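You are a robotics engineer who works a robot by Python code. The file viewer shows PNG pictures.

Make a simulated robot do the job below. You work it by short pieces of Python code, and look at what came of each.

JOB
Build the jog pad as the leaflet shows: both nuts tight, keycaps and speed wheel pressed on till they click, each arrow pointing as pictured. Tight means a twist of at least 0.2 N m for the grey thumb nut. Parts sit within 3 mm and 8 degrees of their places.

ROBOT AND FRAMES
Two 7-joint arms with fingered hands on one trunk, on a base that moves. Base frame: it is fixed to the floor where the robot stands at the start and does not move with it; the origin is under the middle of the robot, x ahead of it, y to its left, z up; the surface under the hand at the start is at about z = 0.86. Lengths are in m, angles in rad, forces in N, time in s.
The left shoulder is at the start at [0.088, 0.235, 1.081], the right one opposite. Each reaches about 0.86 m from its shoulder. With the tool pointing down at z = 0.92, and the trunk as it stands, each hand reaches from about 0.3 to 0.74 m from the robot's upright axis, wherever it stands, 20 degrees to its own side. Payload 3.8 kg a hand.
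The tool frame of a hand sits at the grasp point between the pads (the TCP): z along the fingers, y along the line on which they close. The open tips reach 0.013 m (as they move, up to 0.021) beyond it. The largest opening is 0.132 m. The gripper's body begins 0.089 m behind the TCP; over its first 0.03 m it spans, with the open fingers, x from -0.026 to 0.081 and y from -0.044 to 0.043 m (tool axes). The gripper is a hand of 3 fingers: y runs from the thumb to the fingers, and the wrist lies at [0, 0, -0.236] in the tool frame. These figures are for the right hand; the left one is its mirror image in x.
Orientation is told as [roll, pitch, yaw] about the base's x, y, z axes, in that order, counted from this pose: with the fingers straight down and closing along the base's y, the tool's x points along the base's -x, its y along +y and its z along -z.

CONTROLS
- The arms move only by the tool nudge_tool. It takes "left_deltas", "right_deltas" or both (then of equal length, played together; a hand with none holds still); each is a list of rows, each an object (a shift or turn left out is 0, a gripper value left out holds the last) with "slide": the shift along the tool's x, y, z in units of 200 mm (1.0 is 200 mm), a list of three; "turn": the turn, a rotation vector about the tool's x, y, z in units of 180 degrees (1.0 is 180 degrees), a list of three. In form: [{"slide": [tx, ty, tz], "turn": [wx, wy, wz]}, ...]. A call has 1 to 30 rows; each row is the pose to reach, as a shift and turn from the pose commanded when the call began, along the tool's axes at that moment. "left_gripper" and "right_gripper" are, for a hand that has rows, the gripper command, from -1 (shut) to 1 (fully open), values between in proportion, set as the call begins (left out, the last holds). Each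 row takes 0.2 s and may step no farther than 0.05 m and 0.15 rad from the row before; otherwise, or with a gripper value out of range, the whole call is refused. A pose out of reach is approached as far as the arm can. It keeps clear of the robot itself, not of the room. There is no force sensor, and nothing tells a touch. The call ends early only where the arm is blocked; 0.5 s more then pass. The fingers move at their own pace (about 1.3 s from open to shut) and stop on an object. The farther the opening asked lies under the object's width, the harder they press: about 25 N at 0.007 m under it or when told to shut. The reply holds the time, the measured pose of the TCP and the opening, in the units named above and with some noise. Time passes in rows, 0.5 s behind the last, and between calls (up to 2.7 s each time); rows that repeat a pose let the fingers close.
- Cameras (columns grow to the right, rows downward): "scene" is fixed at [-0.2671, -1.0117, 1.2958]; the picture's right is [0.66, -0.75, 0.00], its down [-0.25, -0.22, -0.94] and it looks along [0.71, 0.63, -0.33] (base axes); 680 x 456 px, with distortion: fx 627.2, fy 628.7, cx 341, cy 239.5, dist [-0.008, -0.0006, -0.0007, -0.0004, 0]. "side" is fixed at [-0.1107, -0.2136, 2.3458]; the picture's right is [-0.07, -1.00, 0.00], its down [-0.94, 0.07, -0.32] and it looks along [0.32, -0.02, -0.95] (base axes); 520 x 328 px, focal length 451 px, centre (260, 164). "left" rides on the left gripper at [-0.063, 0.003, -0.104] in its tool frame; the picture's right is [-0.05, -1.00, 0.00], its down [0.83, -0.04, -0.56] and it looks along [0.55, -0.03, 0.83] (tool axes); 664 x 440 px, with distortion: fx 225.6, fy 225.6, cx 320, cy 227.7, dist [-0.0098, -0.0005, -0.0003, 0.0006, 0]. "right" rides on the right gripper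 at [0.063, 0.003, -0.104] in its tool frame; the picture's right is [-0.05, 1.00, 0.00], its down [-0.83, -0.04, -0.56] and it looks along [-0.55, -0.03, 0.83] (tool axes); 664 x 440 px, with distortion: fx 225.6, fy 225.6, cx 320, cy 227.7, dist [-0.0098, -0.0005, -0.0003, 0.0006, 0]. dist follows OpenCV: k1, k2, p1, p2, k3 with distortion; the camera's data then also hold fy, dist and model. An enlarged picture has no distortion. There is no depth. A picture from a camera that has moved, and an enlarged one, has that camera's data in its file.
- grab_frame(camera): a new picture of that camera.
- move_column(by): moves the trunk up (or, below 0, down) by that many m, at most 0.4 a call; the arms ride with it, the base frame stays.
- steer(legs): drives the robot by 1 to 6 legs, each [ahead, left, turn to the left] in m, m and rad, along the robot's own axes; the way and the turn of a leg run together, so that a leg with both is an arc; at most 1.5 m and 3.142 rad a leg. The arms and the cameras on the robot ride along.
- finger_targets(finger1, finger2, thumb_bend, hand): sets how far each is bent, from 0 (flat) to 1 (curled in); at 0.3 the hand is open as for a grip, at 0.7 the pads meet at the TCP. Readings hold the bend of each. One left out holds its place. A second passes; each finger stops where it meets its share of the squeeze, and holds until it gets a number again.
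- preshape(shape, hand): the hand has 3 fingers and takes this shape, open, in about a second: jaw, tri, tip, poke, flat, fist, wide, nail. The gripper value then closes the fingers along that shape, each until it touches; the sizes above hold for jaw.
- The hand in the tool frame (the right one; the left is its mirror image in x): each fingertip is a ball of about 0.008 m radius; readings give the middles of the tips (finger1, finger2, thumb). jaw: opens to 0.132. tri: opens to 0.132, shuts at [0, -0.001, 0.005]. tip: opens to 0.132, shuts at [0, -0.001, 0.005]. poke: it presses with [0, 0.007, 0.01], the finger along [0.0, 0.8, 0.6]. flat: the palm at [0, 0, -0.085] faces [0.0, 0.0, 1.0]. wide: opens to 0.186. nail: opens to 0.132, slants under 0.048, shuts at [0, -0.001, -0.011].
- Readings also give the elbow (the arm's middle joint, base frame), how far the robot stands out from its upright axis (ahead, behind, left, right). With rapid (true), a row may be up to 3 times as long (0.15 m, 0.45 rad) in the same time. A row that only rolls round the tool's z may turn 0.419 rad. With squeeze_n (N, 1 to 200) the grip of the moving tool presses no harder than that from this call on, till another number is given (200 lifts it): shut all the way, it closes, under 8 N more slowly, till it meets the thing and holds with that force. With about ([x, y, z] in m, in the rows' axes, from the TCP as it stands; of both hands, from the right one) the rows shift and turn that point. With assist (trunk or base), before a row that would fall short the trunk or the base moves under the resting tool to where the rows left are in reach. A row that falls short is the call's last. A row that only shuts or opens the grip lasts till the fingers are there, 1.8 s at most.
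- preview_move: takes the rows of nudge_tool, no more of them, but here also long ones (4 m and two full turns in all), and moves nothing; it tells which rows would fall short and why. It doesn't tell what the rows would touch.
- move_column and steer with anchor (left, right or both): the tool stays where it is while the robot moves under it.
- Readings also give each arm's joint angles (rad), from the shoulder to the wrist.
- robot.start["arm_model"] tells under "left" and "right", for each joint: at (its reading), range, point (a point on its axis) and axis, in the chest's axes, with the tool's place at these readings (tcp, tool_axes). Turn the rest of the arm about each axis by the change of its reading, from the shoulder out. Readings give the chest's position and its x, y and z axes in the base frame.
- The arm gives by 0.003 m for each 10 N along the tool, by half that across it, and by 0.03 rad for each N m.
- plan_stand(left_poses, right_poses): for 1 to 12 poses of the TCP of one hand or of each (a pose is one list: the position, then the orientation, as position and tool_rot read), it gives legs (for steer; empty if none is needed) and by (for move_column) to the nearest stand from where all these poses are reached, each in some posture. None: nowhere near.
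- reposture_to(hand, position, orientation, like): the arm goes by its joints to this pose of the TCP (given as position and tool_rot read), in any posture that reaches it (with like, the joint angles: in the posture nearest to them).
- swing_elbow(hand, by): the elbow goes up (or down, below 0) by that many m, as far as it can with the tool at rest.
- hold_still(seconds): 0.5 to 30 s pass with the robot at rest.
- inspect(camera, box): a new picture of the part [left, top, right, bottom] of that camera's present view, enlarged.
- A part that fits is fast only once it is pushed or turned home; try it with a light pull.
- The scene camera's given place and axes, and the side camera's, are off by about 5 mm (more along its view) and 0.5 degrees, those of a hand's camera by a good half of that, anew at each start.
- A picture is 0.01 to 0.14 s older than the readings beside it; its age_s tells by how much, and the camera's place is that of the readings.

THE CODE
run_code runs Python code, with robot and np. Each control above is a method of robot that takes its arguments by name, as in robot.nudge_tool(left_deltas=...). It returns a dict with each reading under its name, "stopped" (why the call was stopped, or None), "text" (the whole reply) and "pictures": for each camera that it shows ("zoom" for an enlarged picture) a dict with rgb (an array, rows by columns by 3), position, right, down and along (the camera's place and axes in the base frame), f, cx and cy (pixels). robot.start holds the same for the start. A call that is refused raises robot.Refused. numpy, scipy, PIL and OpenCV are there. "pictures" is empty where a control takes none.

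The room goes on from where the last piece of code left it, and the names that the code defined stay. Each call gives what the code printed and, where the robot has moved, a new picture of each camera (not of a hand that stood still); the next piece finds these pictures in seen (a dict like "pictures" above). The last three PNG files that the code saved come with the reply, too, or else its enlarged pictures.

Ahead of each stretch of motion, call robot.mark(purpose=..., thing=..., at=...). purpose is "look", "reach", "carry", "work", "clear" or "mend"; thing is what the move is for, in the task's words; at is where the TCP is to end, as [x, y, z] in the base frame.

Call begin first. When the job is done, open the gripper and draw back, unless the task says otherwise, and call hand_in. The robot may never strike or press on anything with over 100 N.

Request:
begin()

```text
The code runs in /workdir/runs/start0.
t: 0.0
left_position: [0.5407, 0.139, 0.9874]
left_tool_rot: [0.001, -0.001, 0.002]
left_gripper_width: 0.1318
left_shape: jaw
left_bend: [0.3, 0.3, 0.3]
left_fingertips: [[-0.0121, 0.0744, 0.0051], [0.0119, 0.074, 0.0052], [0.0, -0.0752, 0.0044]]
left_joint angles: [1.969, 0.958, -0.967, 1.548, -1.477, 1.911, -0.508]
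left_elbow: [0.3783, 0.3681, 1.1252]
right_position: [0.3663, -0.2417, 1.143]
right_tool_rot: [0.0, 0.001, -0.002]
right_gripper_width: 0.1319
right_shape: jaw
right_bend: [0.3, 0.3, 0.3]
right_fingertips: [[0.012, 0.0744, 0.0049], [-0.0119, 0.0744, 0.0039], [0.0005, -0.0752, 0.0036]]
right_joint angles: [0.456, 2.56, 0.496, 1.789, -0.548, 1.635, 2.231]
right_elbow: [0.1243, -0.4105, 1.3319]
trunk travel left (down, up): [-0.375, 0.107]
robot x, y, heading: [0.0004, -0.0004, 0.003]
stands out: [0.629, 0.28, 0.443, 0.49]
chest position: [0.0402, -0.0007, 1.073]
chest axes: [[0.8929, 0.0, -0.4503], [0.0, 1.0, 0.0], [0.4503, 0.0, 0.8929]]
at 0 s; pictures: scene, right, left, side
```

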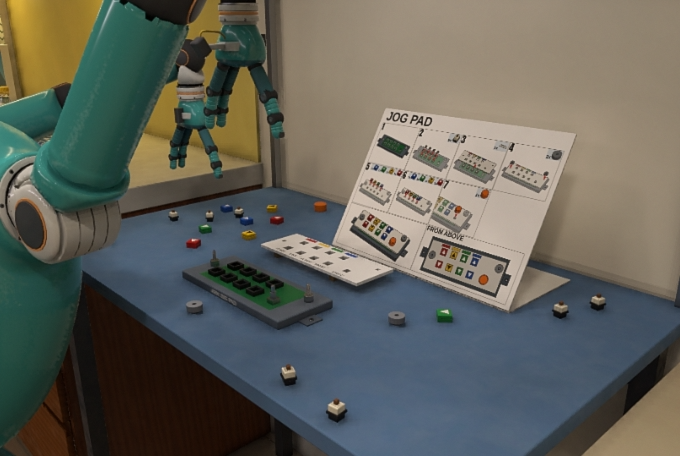

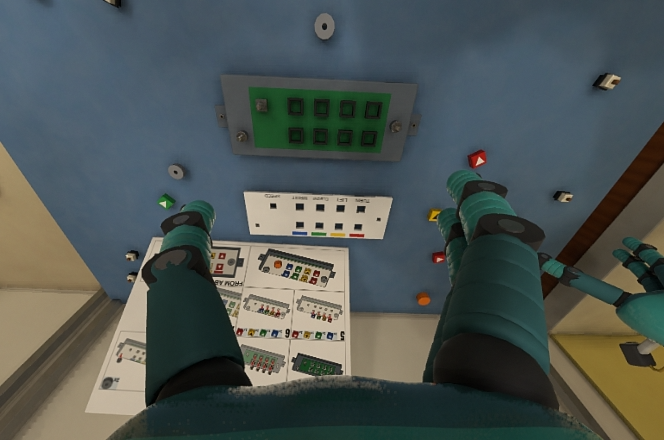

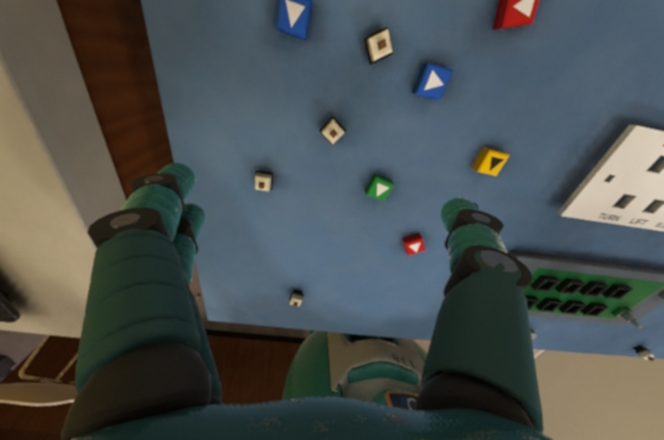

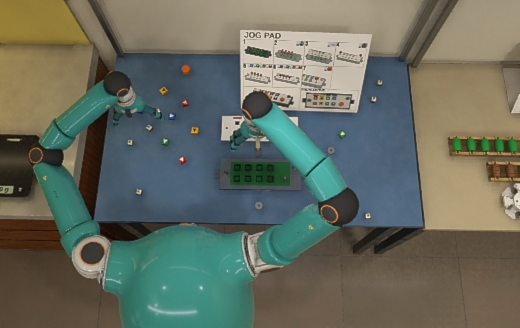

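```python
from PIL import Image
import cv2
def save(r,name,key='zoom'):
    p=r['pictures'][key] if 'pictures' in r else r[key]
    Image.fromarray(p['rgb']).save(name); return p
print(robot.start.keys())
r=robot.inspect(camera='scene',box=[325,95,585,320]); p=save(r,'a.png'); print(r['text']); print(p['rgb'].shape,{k:v for k,v in p.items() if k!='rgb'})
r=robot.inspect(camera='side',box=[235,25,375,118]); save(r,'b.png')
r=robot.inspect(camera='right',box=[80,225,360,420]); save(r,'c.png')
print(robot.start['arm_model'])
```

```text
dict_keys(['stopped', 'text', 't', 'left_position', 'left_tool_rot', 'left_gripper_width', 'left_shape', 'left_bend', 'left_fingertips', 'left_joint angles', 'left_elbow', 'right_position', 'right_tool_rot', 'right_gripper_width', 'right_shape', 'right_bend', 'right_fingertips', 'right_joint angles', 'right_elbow', 'trunk travel left (down, up)', 'robot x, y, heading', 'stands out', 'chest position', 'chest axes', 'pictures', 'arm_model'])
2.03 times; it has an f, cx and cy of its own
(455, 680, 3) {'position': array([-0.2671, -1.0117,  1.2958]), 'right': array([ 0.6629, -0.7487,  0.    ]), 'down': array([-0.2472, -0.2189, -0.9439]), 'along': array([ 0.7067,  0.6257, -0.3302]), 'f': 1270.5, 'cx': 108.5, 'cy': 292.3, 'age_s': 0.036}
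{'left': {'at': [1.96943, 0.95888, -0.96674, 1.54846, -1.47672, 1.91114, -0.50807], 'range': [[-1.15192, 2.96706], [-0.40143, 2.56563], [-2.56563, 2.56563], [0.03491, 2.51327], [-2.86234, 2.86234], [-2.00713, 2.00713], [-3.00197, 3.00197]], 'point': [[0.02, 0.1739, 0.0], [0.0388, 0.2345, 0.0271], [0.1093, 0.2823, 0.0729], [0.2809, 0.3692, 0.1946], [0.3271, 0.306, 0.2564], [0.3797, 0.1394, 0.3586], [0.4044, 0.1394, 0.3094]], 'axis': [[0.0, -0.9553, -0.2955], [-0.3882, -0.2723, 0.8804], [-0.7287, -0.4942, -0.4742], [0.64, -0.2448, -0.7283], [-0.26, 0.823, -0.5051], [0.78, 0.4874, 0.3926], [-0.4498, 0.0004, 0.8931]], 'slides': [False, False, False, False, False, False, False], 'tcp': [0.486, 0.1393, 0.1475], 'tool_axes': [[-0.8931, -0.001, -0.4498], [-0.0007, 1.0, -0.0008], [0.4498, -0.0004, -0.8931]]}, 'right': {'at': [0.45588, 2.56005, 0.49585, 1.78984, -0.54873, 1.63607, 2.23123], 'range': [[-1.15192, 2.96706], [-0.40143, 2.56563], [-2.56563, 2.56563], [0.03491, 2.51327], [-2.86234, 2.86234], [-2.00713, 2.00713], [-3.00197, 3.00197]], 'point': [[0.02, -0.1739, 0.0], [0.029, -0.2423, 0.002], [0.0019, -0.2973, 0.0768], [-0.0427, -0.4108, 0.269], [0.0175, -0.3657, 0.3345], [0.1538, -0.2417, 0.4181], [0.1786, -0.2417, 0.369]], 'axis': [[0.0, -0.9553, 0.2955], [-0.8979, -0.1301, -0.4205], [-0.2799, -0.5686, 0.7735], [-0.726, 0.6526, 0.2169], [0.6739, 0.6124, 0.4132], [-0.548, 0.7895, -0.2763], [0.4504, 0.0002, -0.8928]], 'slides': [False, False, False, False, False, False, False], 'tcp': [0.2603, -0.2417, 0.2071], 'tool_axes': [[-0.8928, -0.0003, -0.4504], [-0.0004, 1.0, 0.0], [0.4504, 0.0002, -0.8928]]}}
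at 0 s; pictures: a.png, b.png, c.png
```

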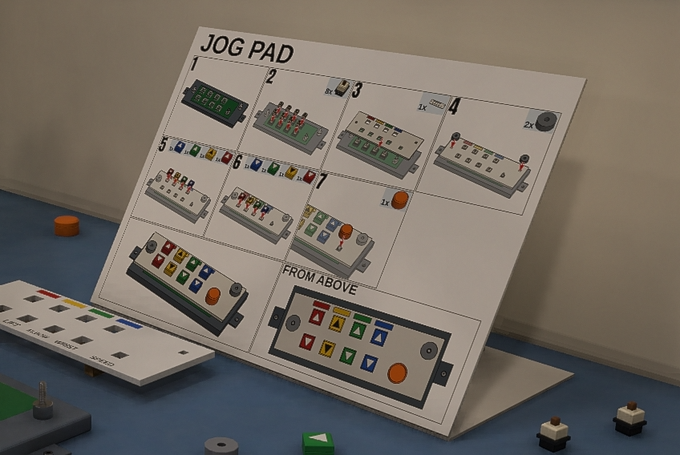

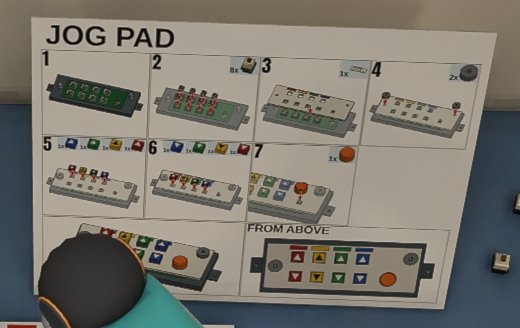

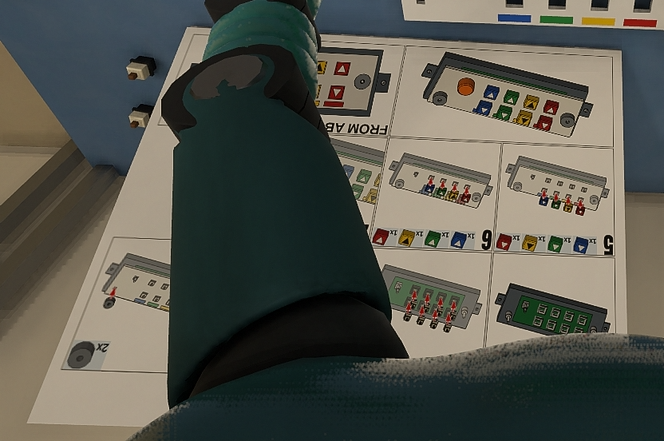

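```python
r=robot.inspect(camera='scene',box=[370,118,475,188]); save(r,'a.png')
r=robot.inspect(camera='scene',box=[450,130,560,205]); save(r,'b.png')
r=robot.inspect(camera='scene',box=[350,155,465,230]); save(r,'c.png')
```

```text
at 0 s; pictures: a.png, b.png, c.png
```

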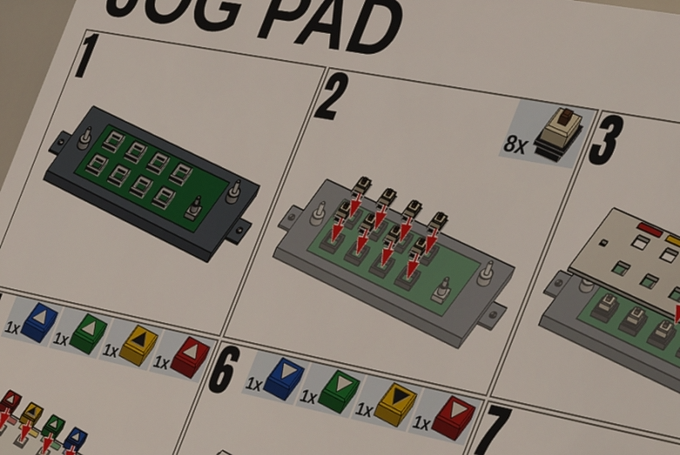

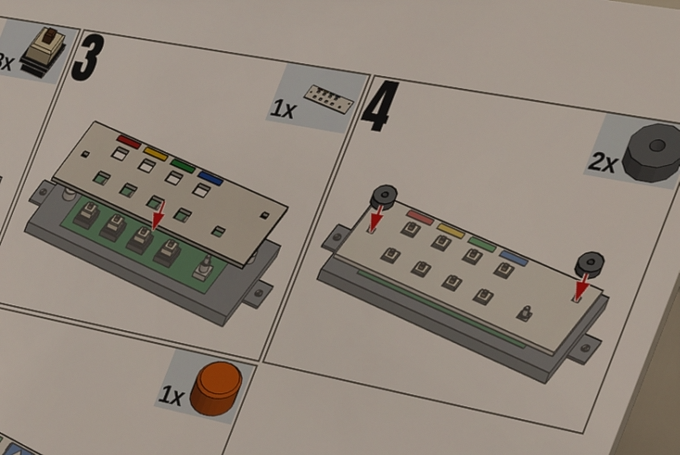

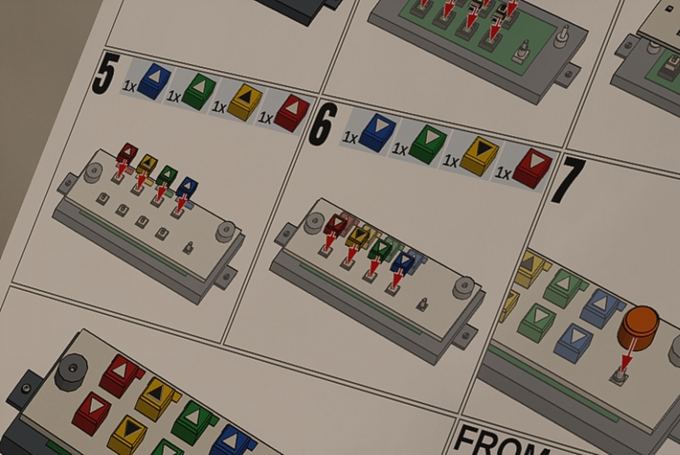

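```python
r=robot.inspect(camera='scene',box=[415,222,525,302]); save(r,'a.png')
r=robot.inspect(camera='scene',box=[335,198,435,268]); save(r,'b.png')
r=robot.inspect(camera='scene',box=[420,170,510,235]); save(r,'c.png')
```

```text
at 0 s; pictures: a.png, b.png, c.png
```

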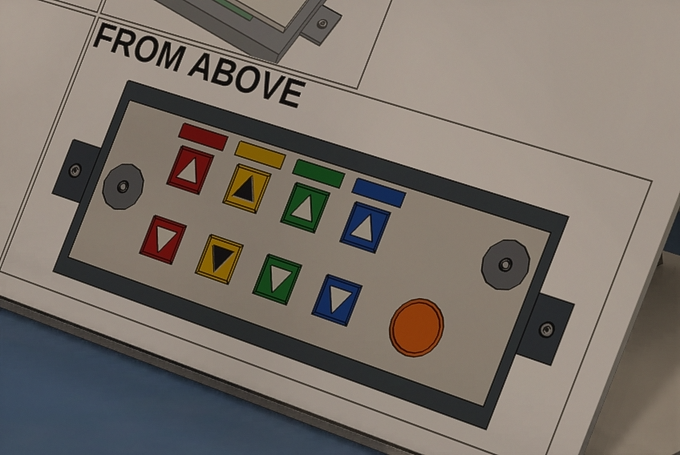

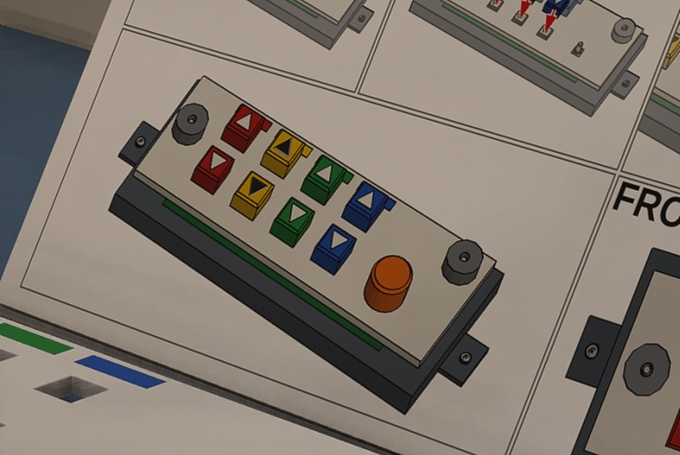

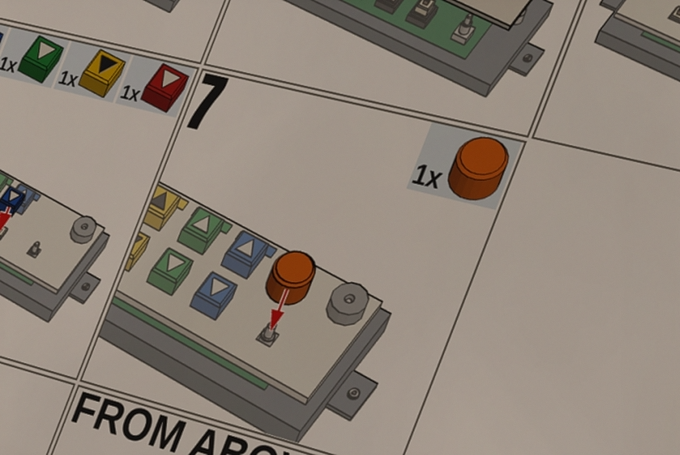

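```python
r=robot.inspect(camera='scene',box=[175,235,340,335]); save(r,'a.png')
r=robot.inspect(camera='right',box=[210,55,430,175]); save(r,'b.png')
r=robot.inspect(camera='scene',box=[255,220,400,300]); save(r,'c.png')
```

```text
at 0 s; pictures: a.png, b.png, c.png
```

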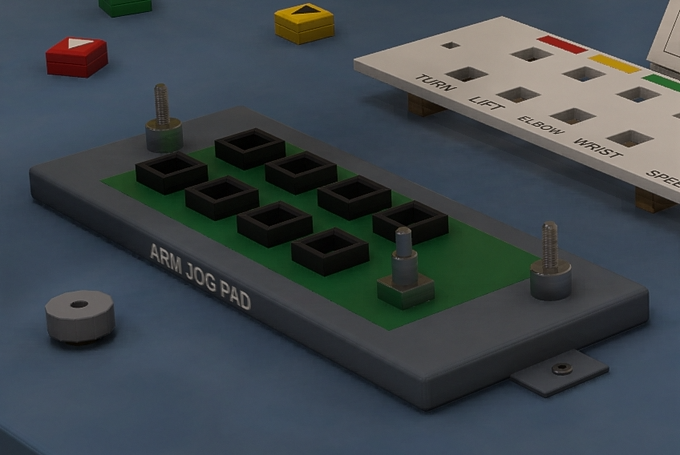

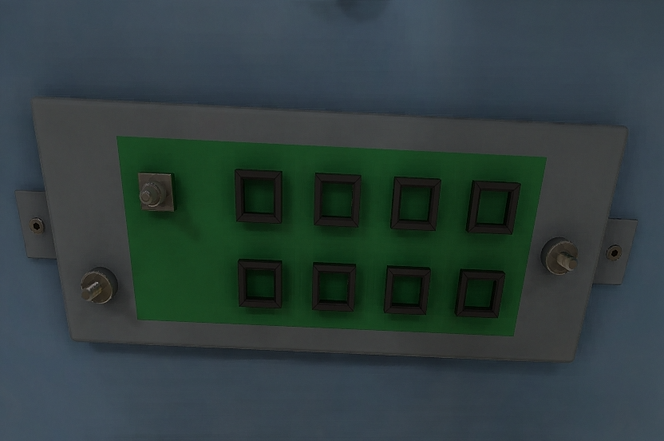

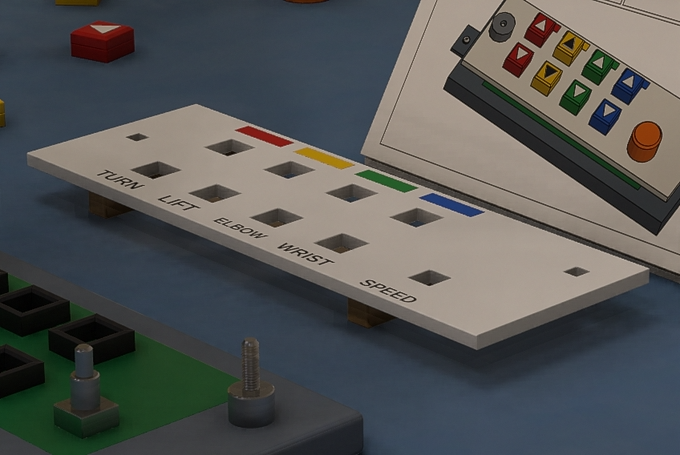

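```python
r=robot.inspect(camera='scene',box=[265,355,365,430]); save(r,'a.png')
r=robot.inspect(camera='scene',box=[155,190,335,260]); save(r,'b.png')
r=robot.inspect(camera='scene',box=[375,285,465,345]); save(r,'c.png')
```

```text
at 0 s; pictures: a.png, b.png, c.png
```

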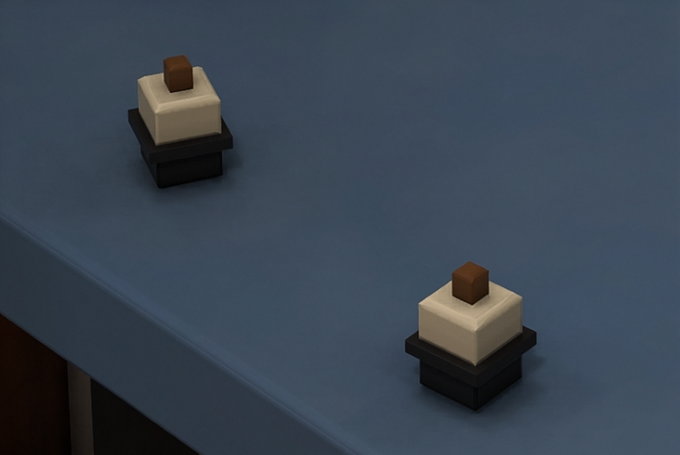

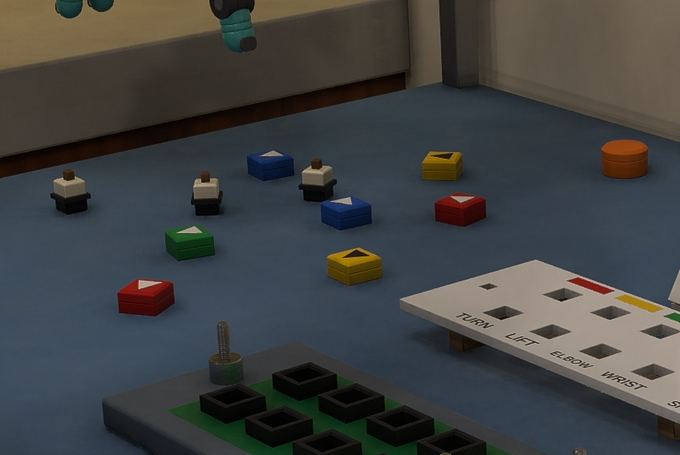

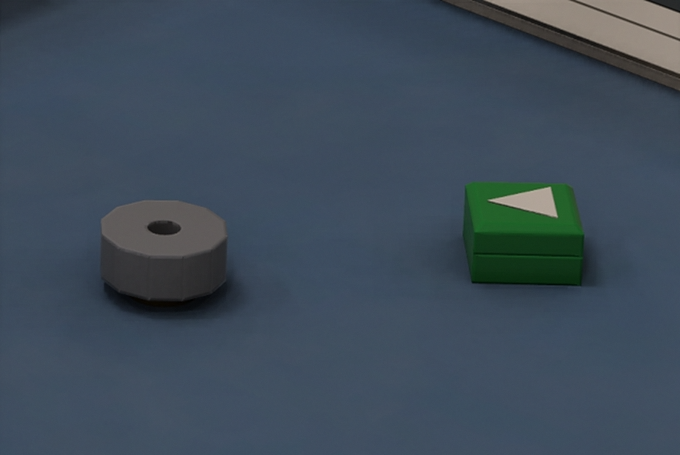

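```python
r=robot.inspect(camera='side',box=[100,55,250,210]); save(r,'a.png')
r=robot.inspect(camera='side',box=[290,60,430,230]); save(r,'b.png')
r=robot.inspect(camera='side',box=[205,105,325,215]); save(r,'c.png')
```

```text
at 0 s; pictures: a.png, b.png, c.png
```

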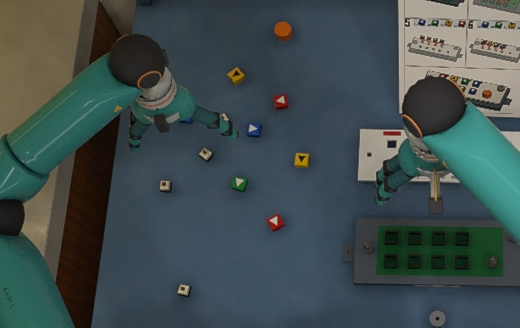

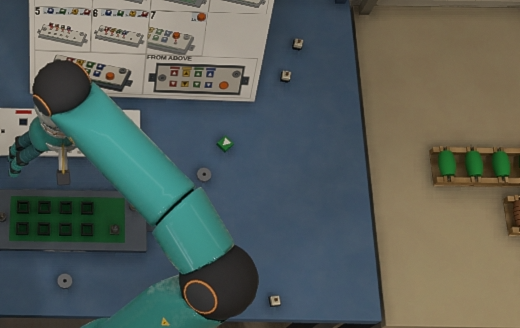

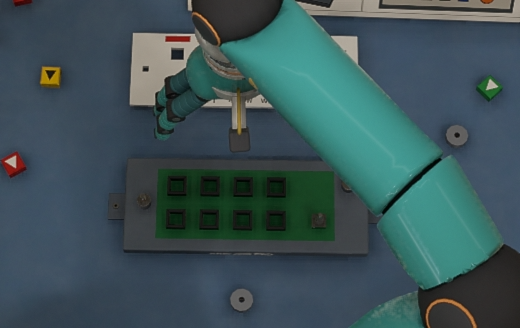

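```python
import time, pickle
from scipy.spatial.transform import Rotation as Rot
from scipy.optimize import least_squares
np.set_printoptions(precision=4,suppress=True,linewidth=150)
S=robot.start['pictures']
for k,p in S.items(): print(k,{a:b for a,b in p.items() if a!='rgb'})
def ray(p,u,v):
    x=(u-p['cx'])/p['f']; y=(v-p['cy'])/p.get('fy',p['f'])
    if 'dist' in p:
        K=np.array([[p['f'],0,p['cx']],[0,p.get('fy',p['f']),p['cy']],[0,0,1.]])
        x,y=cv2.undistortPoints(np.array([[[u,v]]],float),K,np.array(p['dist'],float))[0,0]
    d=np.array(p['right'])*x+np.array(p['down'])*y+np.array(p['along'])
    return np.array(p['position']),d/np.linalg.norm(d)
def onz(p,u,v,z):
    o,d=ray(p,u,v); return o+d*(z-o[2])/d[2]
def tri(obs):
    A=np.zeros((3,3));b=np.zeros(3)
    for p,u,v in obs:
        o,d=ray(p,u,v); M=np.eye(3)-np.outer(d,d); A+=M;b+=M@o
    X=np.linalg.solve(A,b)
    return X,[float(np.linalg.norm(np.cross(X-ray(*o)[0],ray(*o)[1]))) for o in obs]
for n,(u,v) in dict(sw1=(139,191),sw2=(130,142),sw3=(149,127),sw4=(158,111),sw5=(368,216),sw6=(373,98),sw7=(379,82),nutA=(259,206),nutB=(331,150),wheel=(186,69),ye1=(164,90),re1=(185,103),bl1=(172,116),bl2=(139,110),ye2=(195,130),gr1=(166,141),re2=(182,159),gr2=(342,134),s00=(236,168),s13=(271,179)).items():
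    print(n,onz(S['side'],u,v,0.875))
print(tri([(S['side'],259,206),(S['scene'],194,304),(S['right'],324,26)]))
print(tri([(S['side'],331,150),(S['scene'],397,315),(S['right'],176,172)]))
print(onz(S['scene'],289,370,.88),onz(S['scene'],336,405,.88))
```

```text
scene {'position': array([-0.2671, -1.0117,  1.2958]), 'right': array([ 0.6629, -0.7487,  0.    ]), 'down': array([-0.2472, -0.2189, -0.9439]), 'along': array([ 0.7067,  0.6257, -0.3302]), 'f': 627.2, 'cx': 341.0, 'cy': 239.5, 'fy': 628.7, 'dist': array([-0.008 , -0.0006, -0.0007, -0.0004,  0.    ]), 'model': 'radial', 'age_s': 0.036}
right {'position': array([ 0.3041, -0.2395,  1.2465]), 'right': array([0.0511, 0.9987, 0.0005]), 'down': array([ 0.8299, -0.0428,  0.5563]), 'along': array([ 0.5556, -0.028 , -0.831 ]), 'f': 225.6, 'cx': 320.0, 'cy': 227.7, 'fy': 225.6, 'dist': array([-0.0098, -0.0005, -0.0003,  0.0006,  0.    ]), 'model': 'radial', 'age_s': 0.029}
left {'position': array([0.6038, 0.1409, 1.0917]), 'right': array([ 0.0519, -0.9987, -0.0017]), 'down': array([-0.83  , -0.0441,  0.5561]), 'along': array([-0.5554, -0.0275, -0.8311]), 'f': 225.6, 'cx': 320.0, 'cy': 227.7, 'fy': 225.6, 'dist': array([-0.0098, -0.0005, -0.0003,  0.0006,  0.    ]), 'model': 'radial', 'age_s': 0.014}
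side {'position': array([-0.1107, -0.2136,  2.3458]), 'right': array([-0.0743, -0.9972,  0.    ]), 'down': array([-0.9444,  0.0704, -0.3211]), 'along': array([ 0.3202, -0.0239, -0.947 ]), 'f': 450.6, 'cx': 260.0, 'cy': 164.0, 'age_s': 0.014}
sw1 [0.3209 0.1641 0.875 ]
sw2 [0.5016 0.1976 0.875 ]
sw3 [0.554  0.1314 0.875 ]
sw4 [0.6142 0.0995 0.875 ]
sw5 [ 0.1784 -0.5944  0.875 ]
sw6 [ 0.6082 -0.6782  0.875 ]
sw7 [ 0.6713 -0.7103  0.875 ]
nutA [ 0.2391 -0.2364  0.875 ]
nutB [ 0.4196 -0.5012  0.875 ]
wheel [ 0.7784 -0.0045  0.875 ]
ye1 [0.6971 0.0775 0.875 ]
re1 [0.6388 0.0022 0.875 ]
bl1 [0.5907 0.0496 0.875 ]
bl2 [0.6232 0.1676 0.875 ]
ye2 [ 0.5303 -0.0309  0.875 ]
gr1 [0.496  0.0717 0.875 ]
re2 [0.4249 0.017  0.875 ]
gr2 [ 0.4765 -0.5474  0.875 ]
s00 [ 0.3783 -0.1674  0.875 ]
s13 [ 0.33   -0.2841  0.875 ]
(array([ 0.2485, -0.2356,  0.8699]), [0.008066193344977608, 0.007312886339711473, 0.004296067997101619])
(array([ 0.4279, -0.5018,  0.8693]), [0.005961166650964908, 0.007717594686264394, 0.005024908432892213])
[ 0.2072 -0.5042  0.88  ] [ 0.1899 -0.5995  0.88  ]
at 0 s; pictures: none, as the robot has not moved
```

```python
SIZE={'scene':(680,456),'side':(520,328),'left':(664,440),'right':(664,440)}
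def mosaic(cam,box,k=6):
    W,H=SIZE[cam]; p0=S[cam]
    tw,th=W/k,H/k
    l,t,r_,b=box
    l=max(l,0);t=max(t,0);r_=min(r_,W);b=min(b,H)
    nx=max(1,int(np.ceil((r_-l-4)/(tw-6)))); ny=max(1,int(np.ceil((b-t-4)/(th-6))))
    xs=np.linspace(l,r_-tw,nx) if nx>1 else [np.clip((l+r_-tw)/2,0,W-tw)]
    ys=np.linspace(t,b-th,ny) if ny>1 else [np.clip((t+b-th)/2,0,H-th)]
    F=p0['f']*k; CX=(p0['cx']-l)*k; CY=(p0['cy']-t)*k
    OW,OH=int((r_-l)*k),int((b-t)*k)
    acc=np.zeros((OH,OW,3),np.float32); wt=np.zeros((OH,OW),np.float32); ps=[]
    for y in ys:
        for x in xs:
            z=robot.inspect(camera=cam,box=[int(round(x)),int(round(y)),int(round(x+tw)),int(round(y+th))])['pictures']['zoom']
            s=F/z['f']; M=np.array([[s,0,CX-s*z['cx']],[0,s,CY-s*z['cy']]])
            h,w=z['rgb'].shape[:2]
            wm=np.minimum.outer(np.minimum(np.arange(h),np.arange(h)[::-1]),np.minimum(np.arange(w),np.arange(w)[::-1])).astype(np.float32).clip(0,15)
            wi=cv2.warpAffine(wm,M,(OW,OH),flags=cv2.INTER_LINEAR)
            acc+=cv2.warpAffine(z['rgb'].astype(np.float32),M,(OW,OH),flags=cv2.INTER_CUBIC,borderMode=cv2.BORDER_REPLICATE)*wi[...,None]; wt+=wi
            ps.append(z)
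    out={a:np.mean([z[a] for z in ps],0) for a in ('position','right','down','along')}
    out.update(rgb=(acc/np.maximum(wt,1e-3)[...,None]).clip(0,255).astype(np.uint8),f=F,cx=CX,cy=CY,cam=cam,n=len(ps),sd=np.std([z['position'] for z in ps],0))
    return out
t0=time.time()
M0={}
M0['right']=mosaic('right',[100,0,630,320],6); print(time.time()-t0,M0['right']['n'],M0['right']['sd'])
M0['left']=mosaic('left',[230,0,664,375],6); print(time.time()-t0,M0['left']['n'],M0['left']['sd'])
M0['scene']=mosaic('scene',[150,190,625,440],6); print(time.time()-t0)
M0['side']=mosaic('side',[95,45,430,232],6); print(time.time()-t0)
pickle.dump(M0,open('M0.pkl','wb'))
def show(p,name,box=None,s=1.0,gain=1.0):
    im=p['rgb'] if isinstance(p,dict) else p
    if box is not None: im=im[max(box[1],0):box[3],max(box[0],0):box[2]]
    if s!=1: im=cv2.resize(im,None,fx=s,fy=s,interpolation=cv2.INTER_AREA if s<1 else cv2.INTER_CUBIC)
    if gain!=1: im=(255*(im/255.)**(1/gain)).astype(np.uint8)
    Image.fromarray(im).save(name)
show(M0['right'],'a.png',s=.5,gain=1.3);show(M0['left'],'b.png',s=.5,gain=1.3);show(M0['side'],'c.png',s=.75,gain=1.3)
```

```text
75.169677734375 30 [0. 0. 0.]
145.94103002548218 30 [0. 0. 0.]
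186.36601281166077
209.42916202545166
at 0 s; pictures: a.png, b.png, c.png
```

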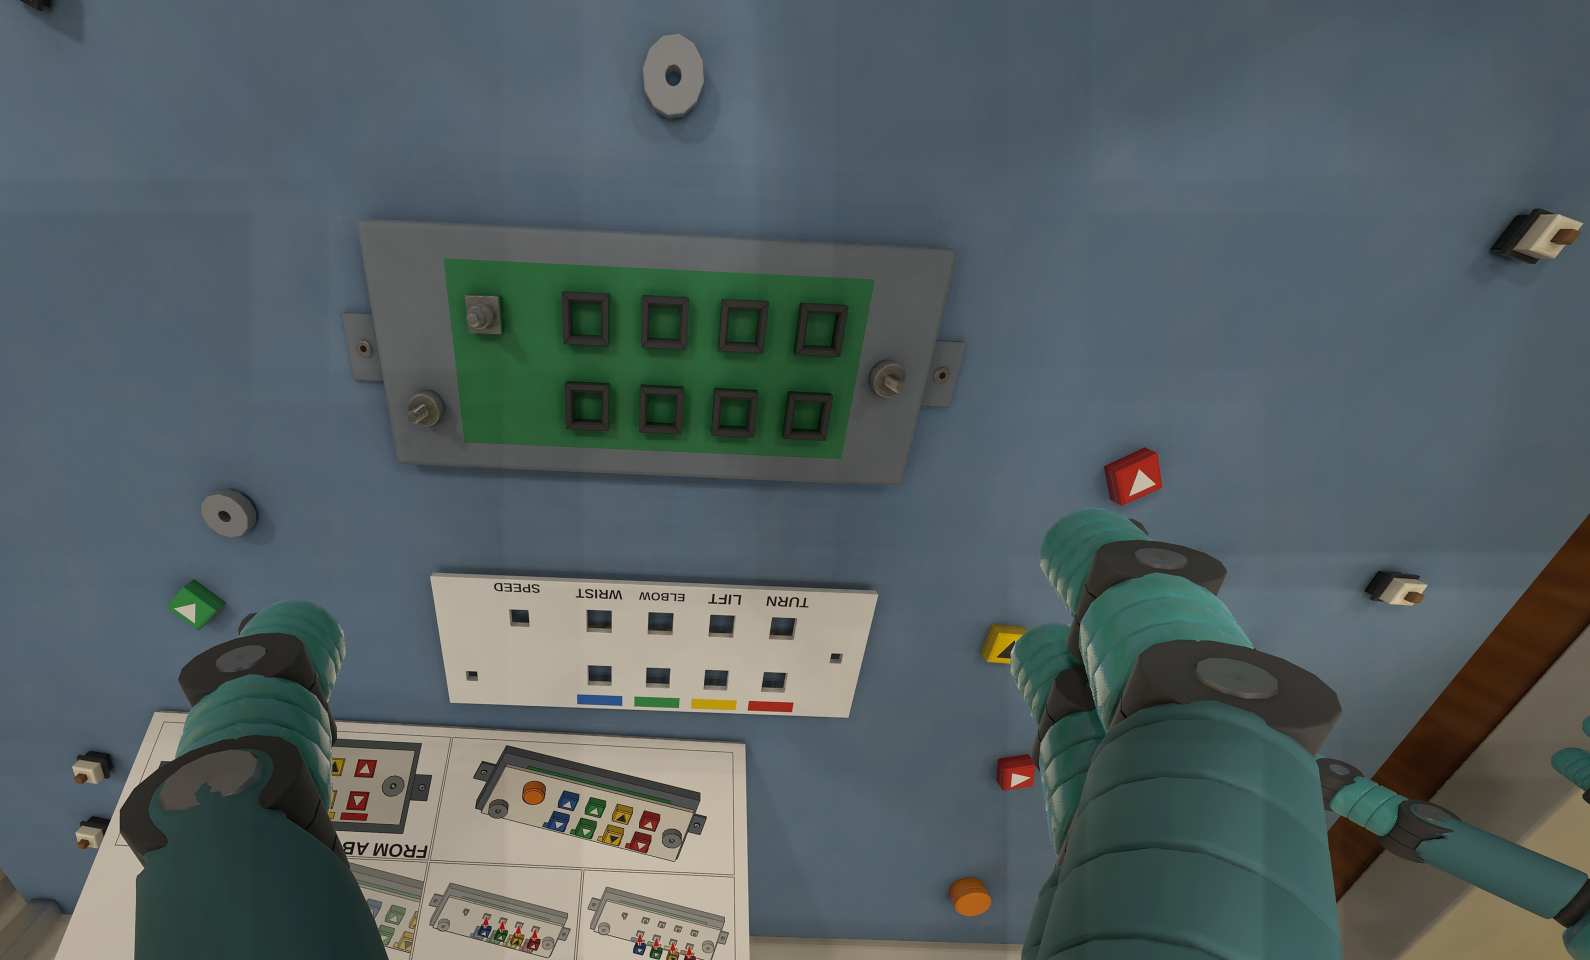

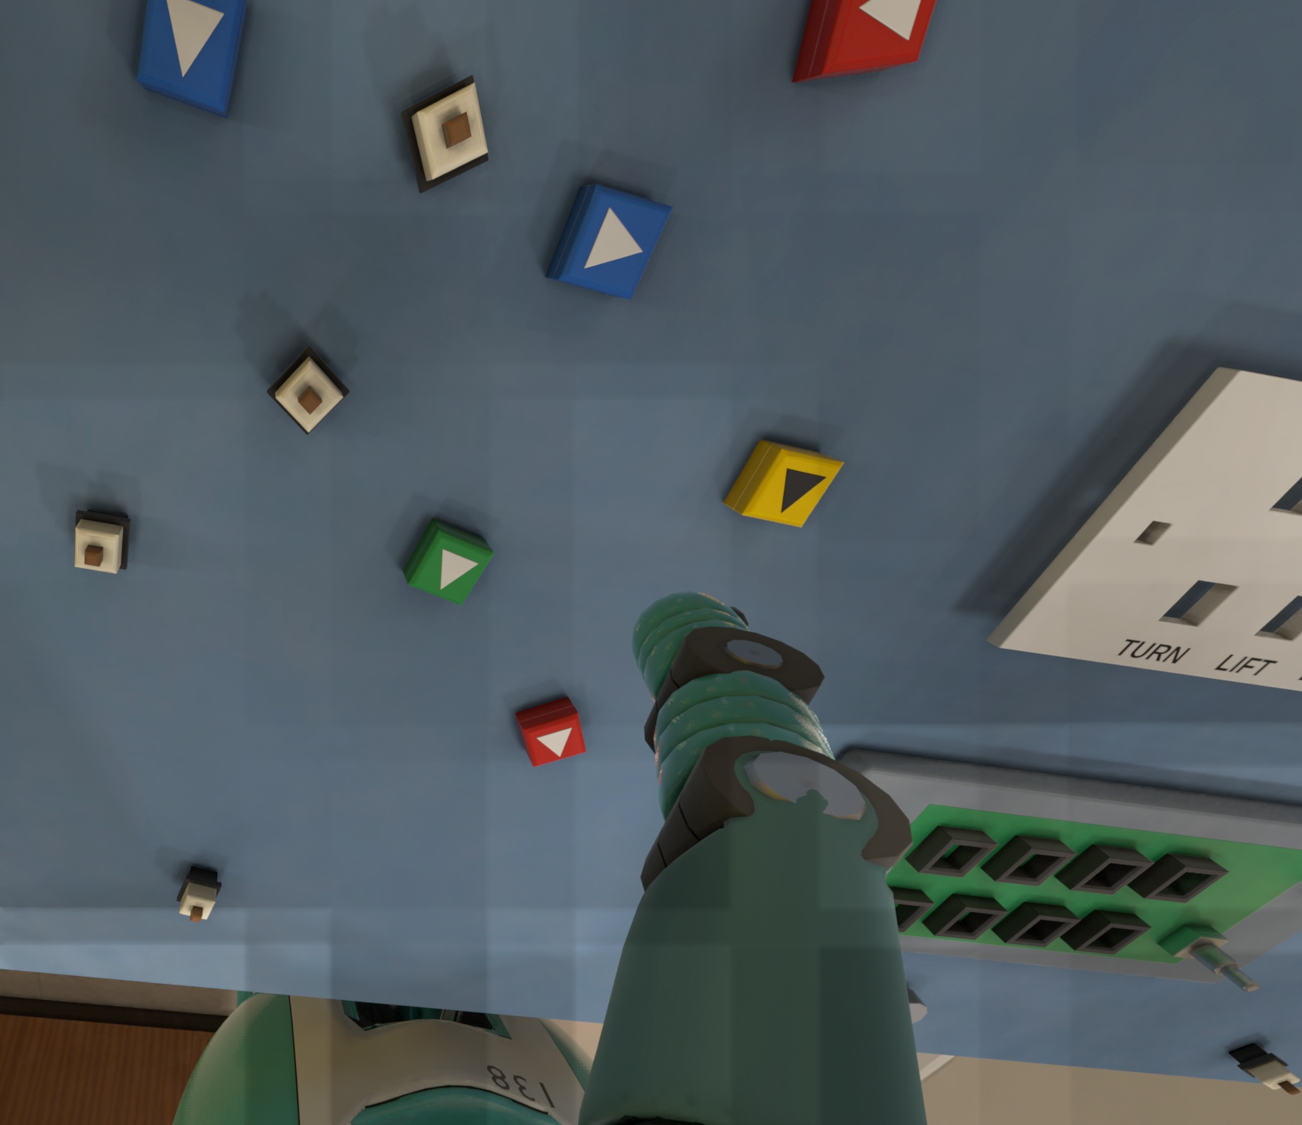

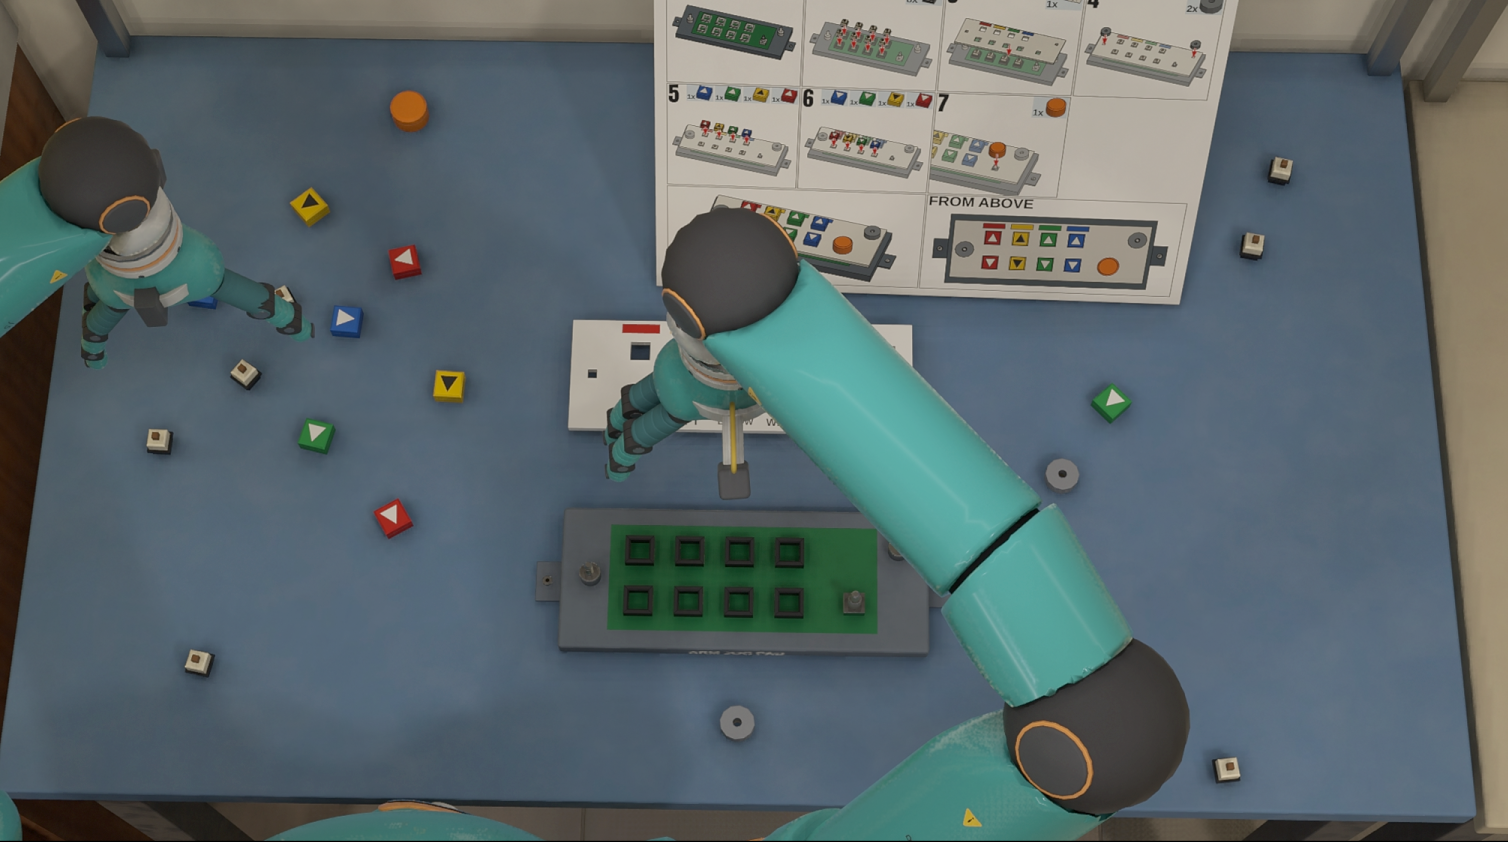

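```python
def crop(p,name,box,s=1.0,gain=1.4,step=100,pts=None,lines=None):
    im=p['rgb'] if isinstance(p,dict) else p
    box=[int(b) for b in box]
    M=np.array([[s,0,-box[0]*s],[0,s,-box[1]*s]])
    src=im if s>=1 else cv2.GaussianBlur(im,(0,0),0.4/s)
    im=cv2.warpAffine(src,M,(int((box[2]-box[0])*s),int((box[3]-box[1])*s)),flags=cv2.INTER_CUBIC)
    im=np.ascontiguousarray((255*(im/255.)**(1/gain)).astype(np.uint8))
    if step:
        for x in range(-(-box[0]//step)*step,box[2],step):
            X=int((x-box[0])*s); cv2.line(im,(X,0),(X,8),(255,255,0),1); cv2.putText(im,str(x),(X+2,18),0,0.4,(255,255,0),1)
        for y in range(-(-box[1]//step)*step,box[3],step):
            Y=int((y-box[1])*s); cv2.line(im,(0,Y),(8,Y),(255,255,0),1); cv2.putText(im,str(y),(10,Y+4),0,0.4,(255,255,0),1)
    f=lambda q:(int(round((q[0]-box[0])*s*16)),int(round((q[1]-box[1])*s*16)))
    if pts is not None:
        for q in pts:
            if np.all(np.abs(q[:2])<1e5): cv2.circle(im,f(q),20,(255,0,255),-1,cv2.LINE_AA,4)
    if lines is not None:
        for a,b in lines:
            if max(np.abs(a).max(),np.abs(b).max())<1e5: cv2.line(im,f(a),f(b),(0,255,255),1,cv2.LINE_AA,4)
    if name: Image.fromarray(im).save(name)
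    return im
crop(M0['right'],'a.png',[600,400,2000,1500])
crop(M0['scene'],'b.png',[150,200,1550,900])
crop(M0['left'],'c.png',[1700,650,2604,2250],s=.8)
```

```text
at 0 s; pictures: a.png, b.png, c.png
```

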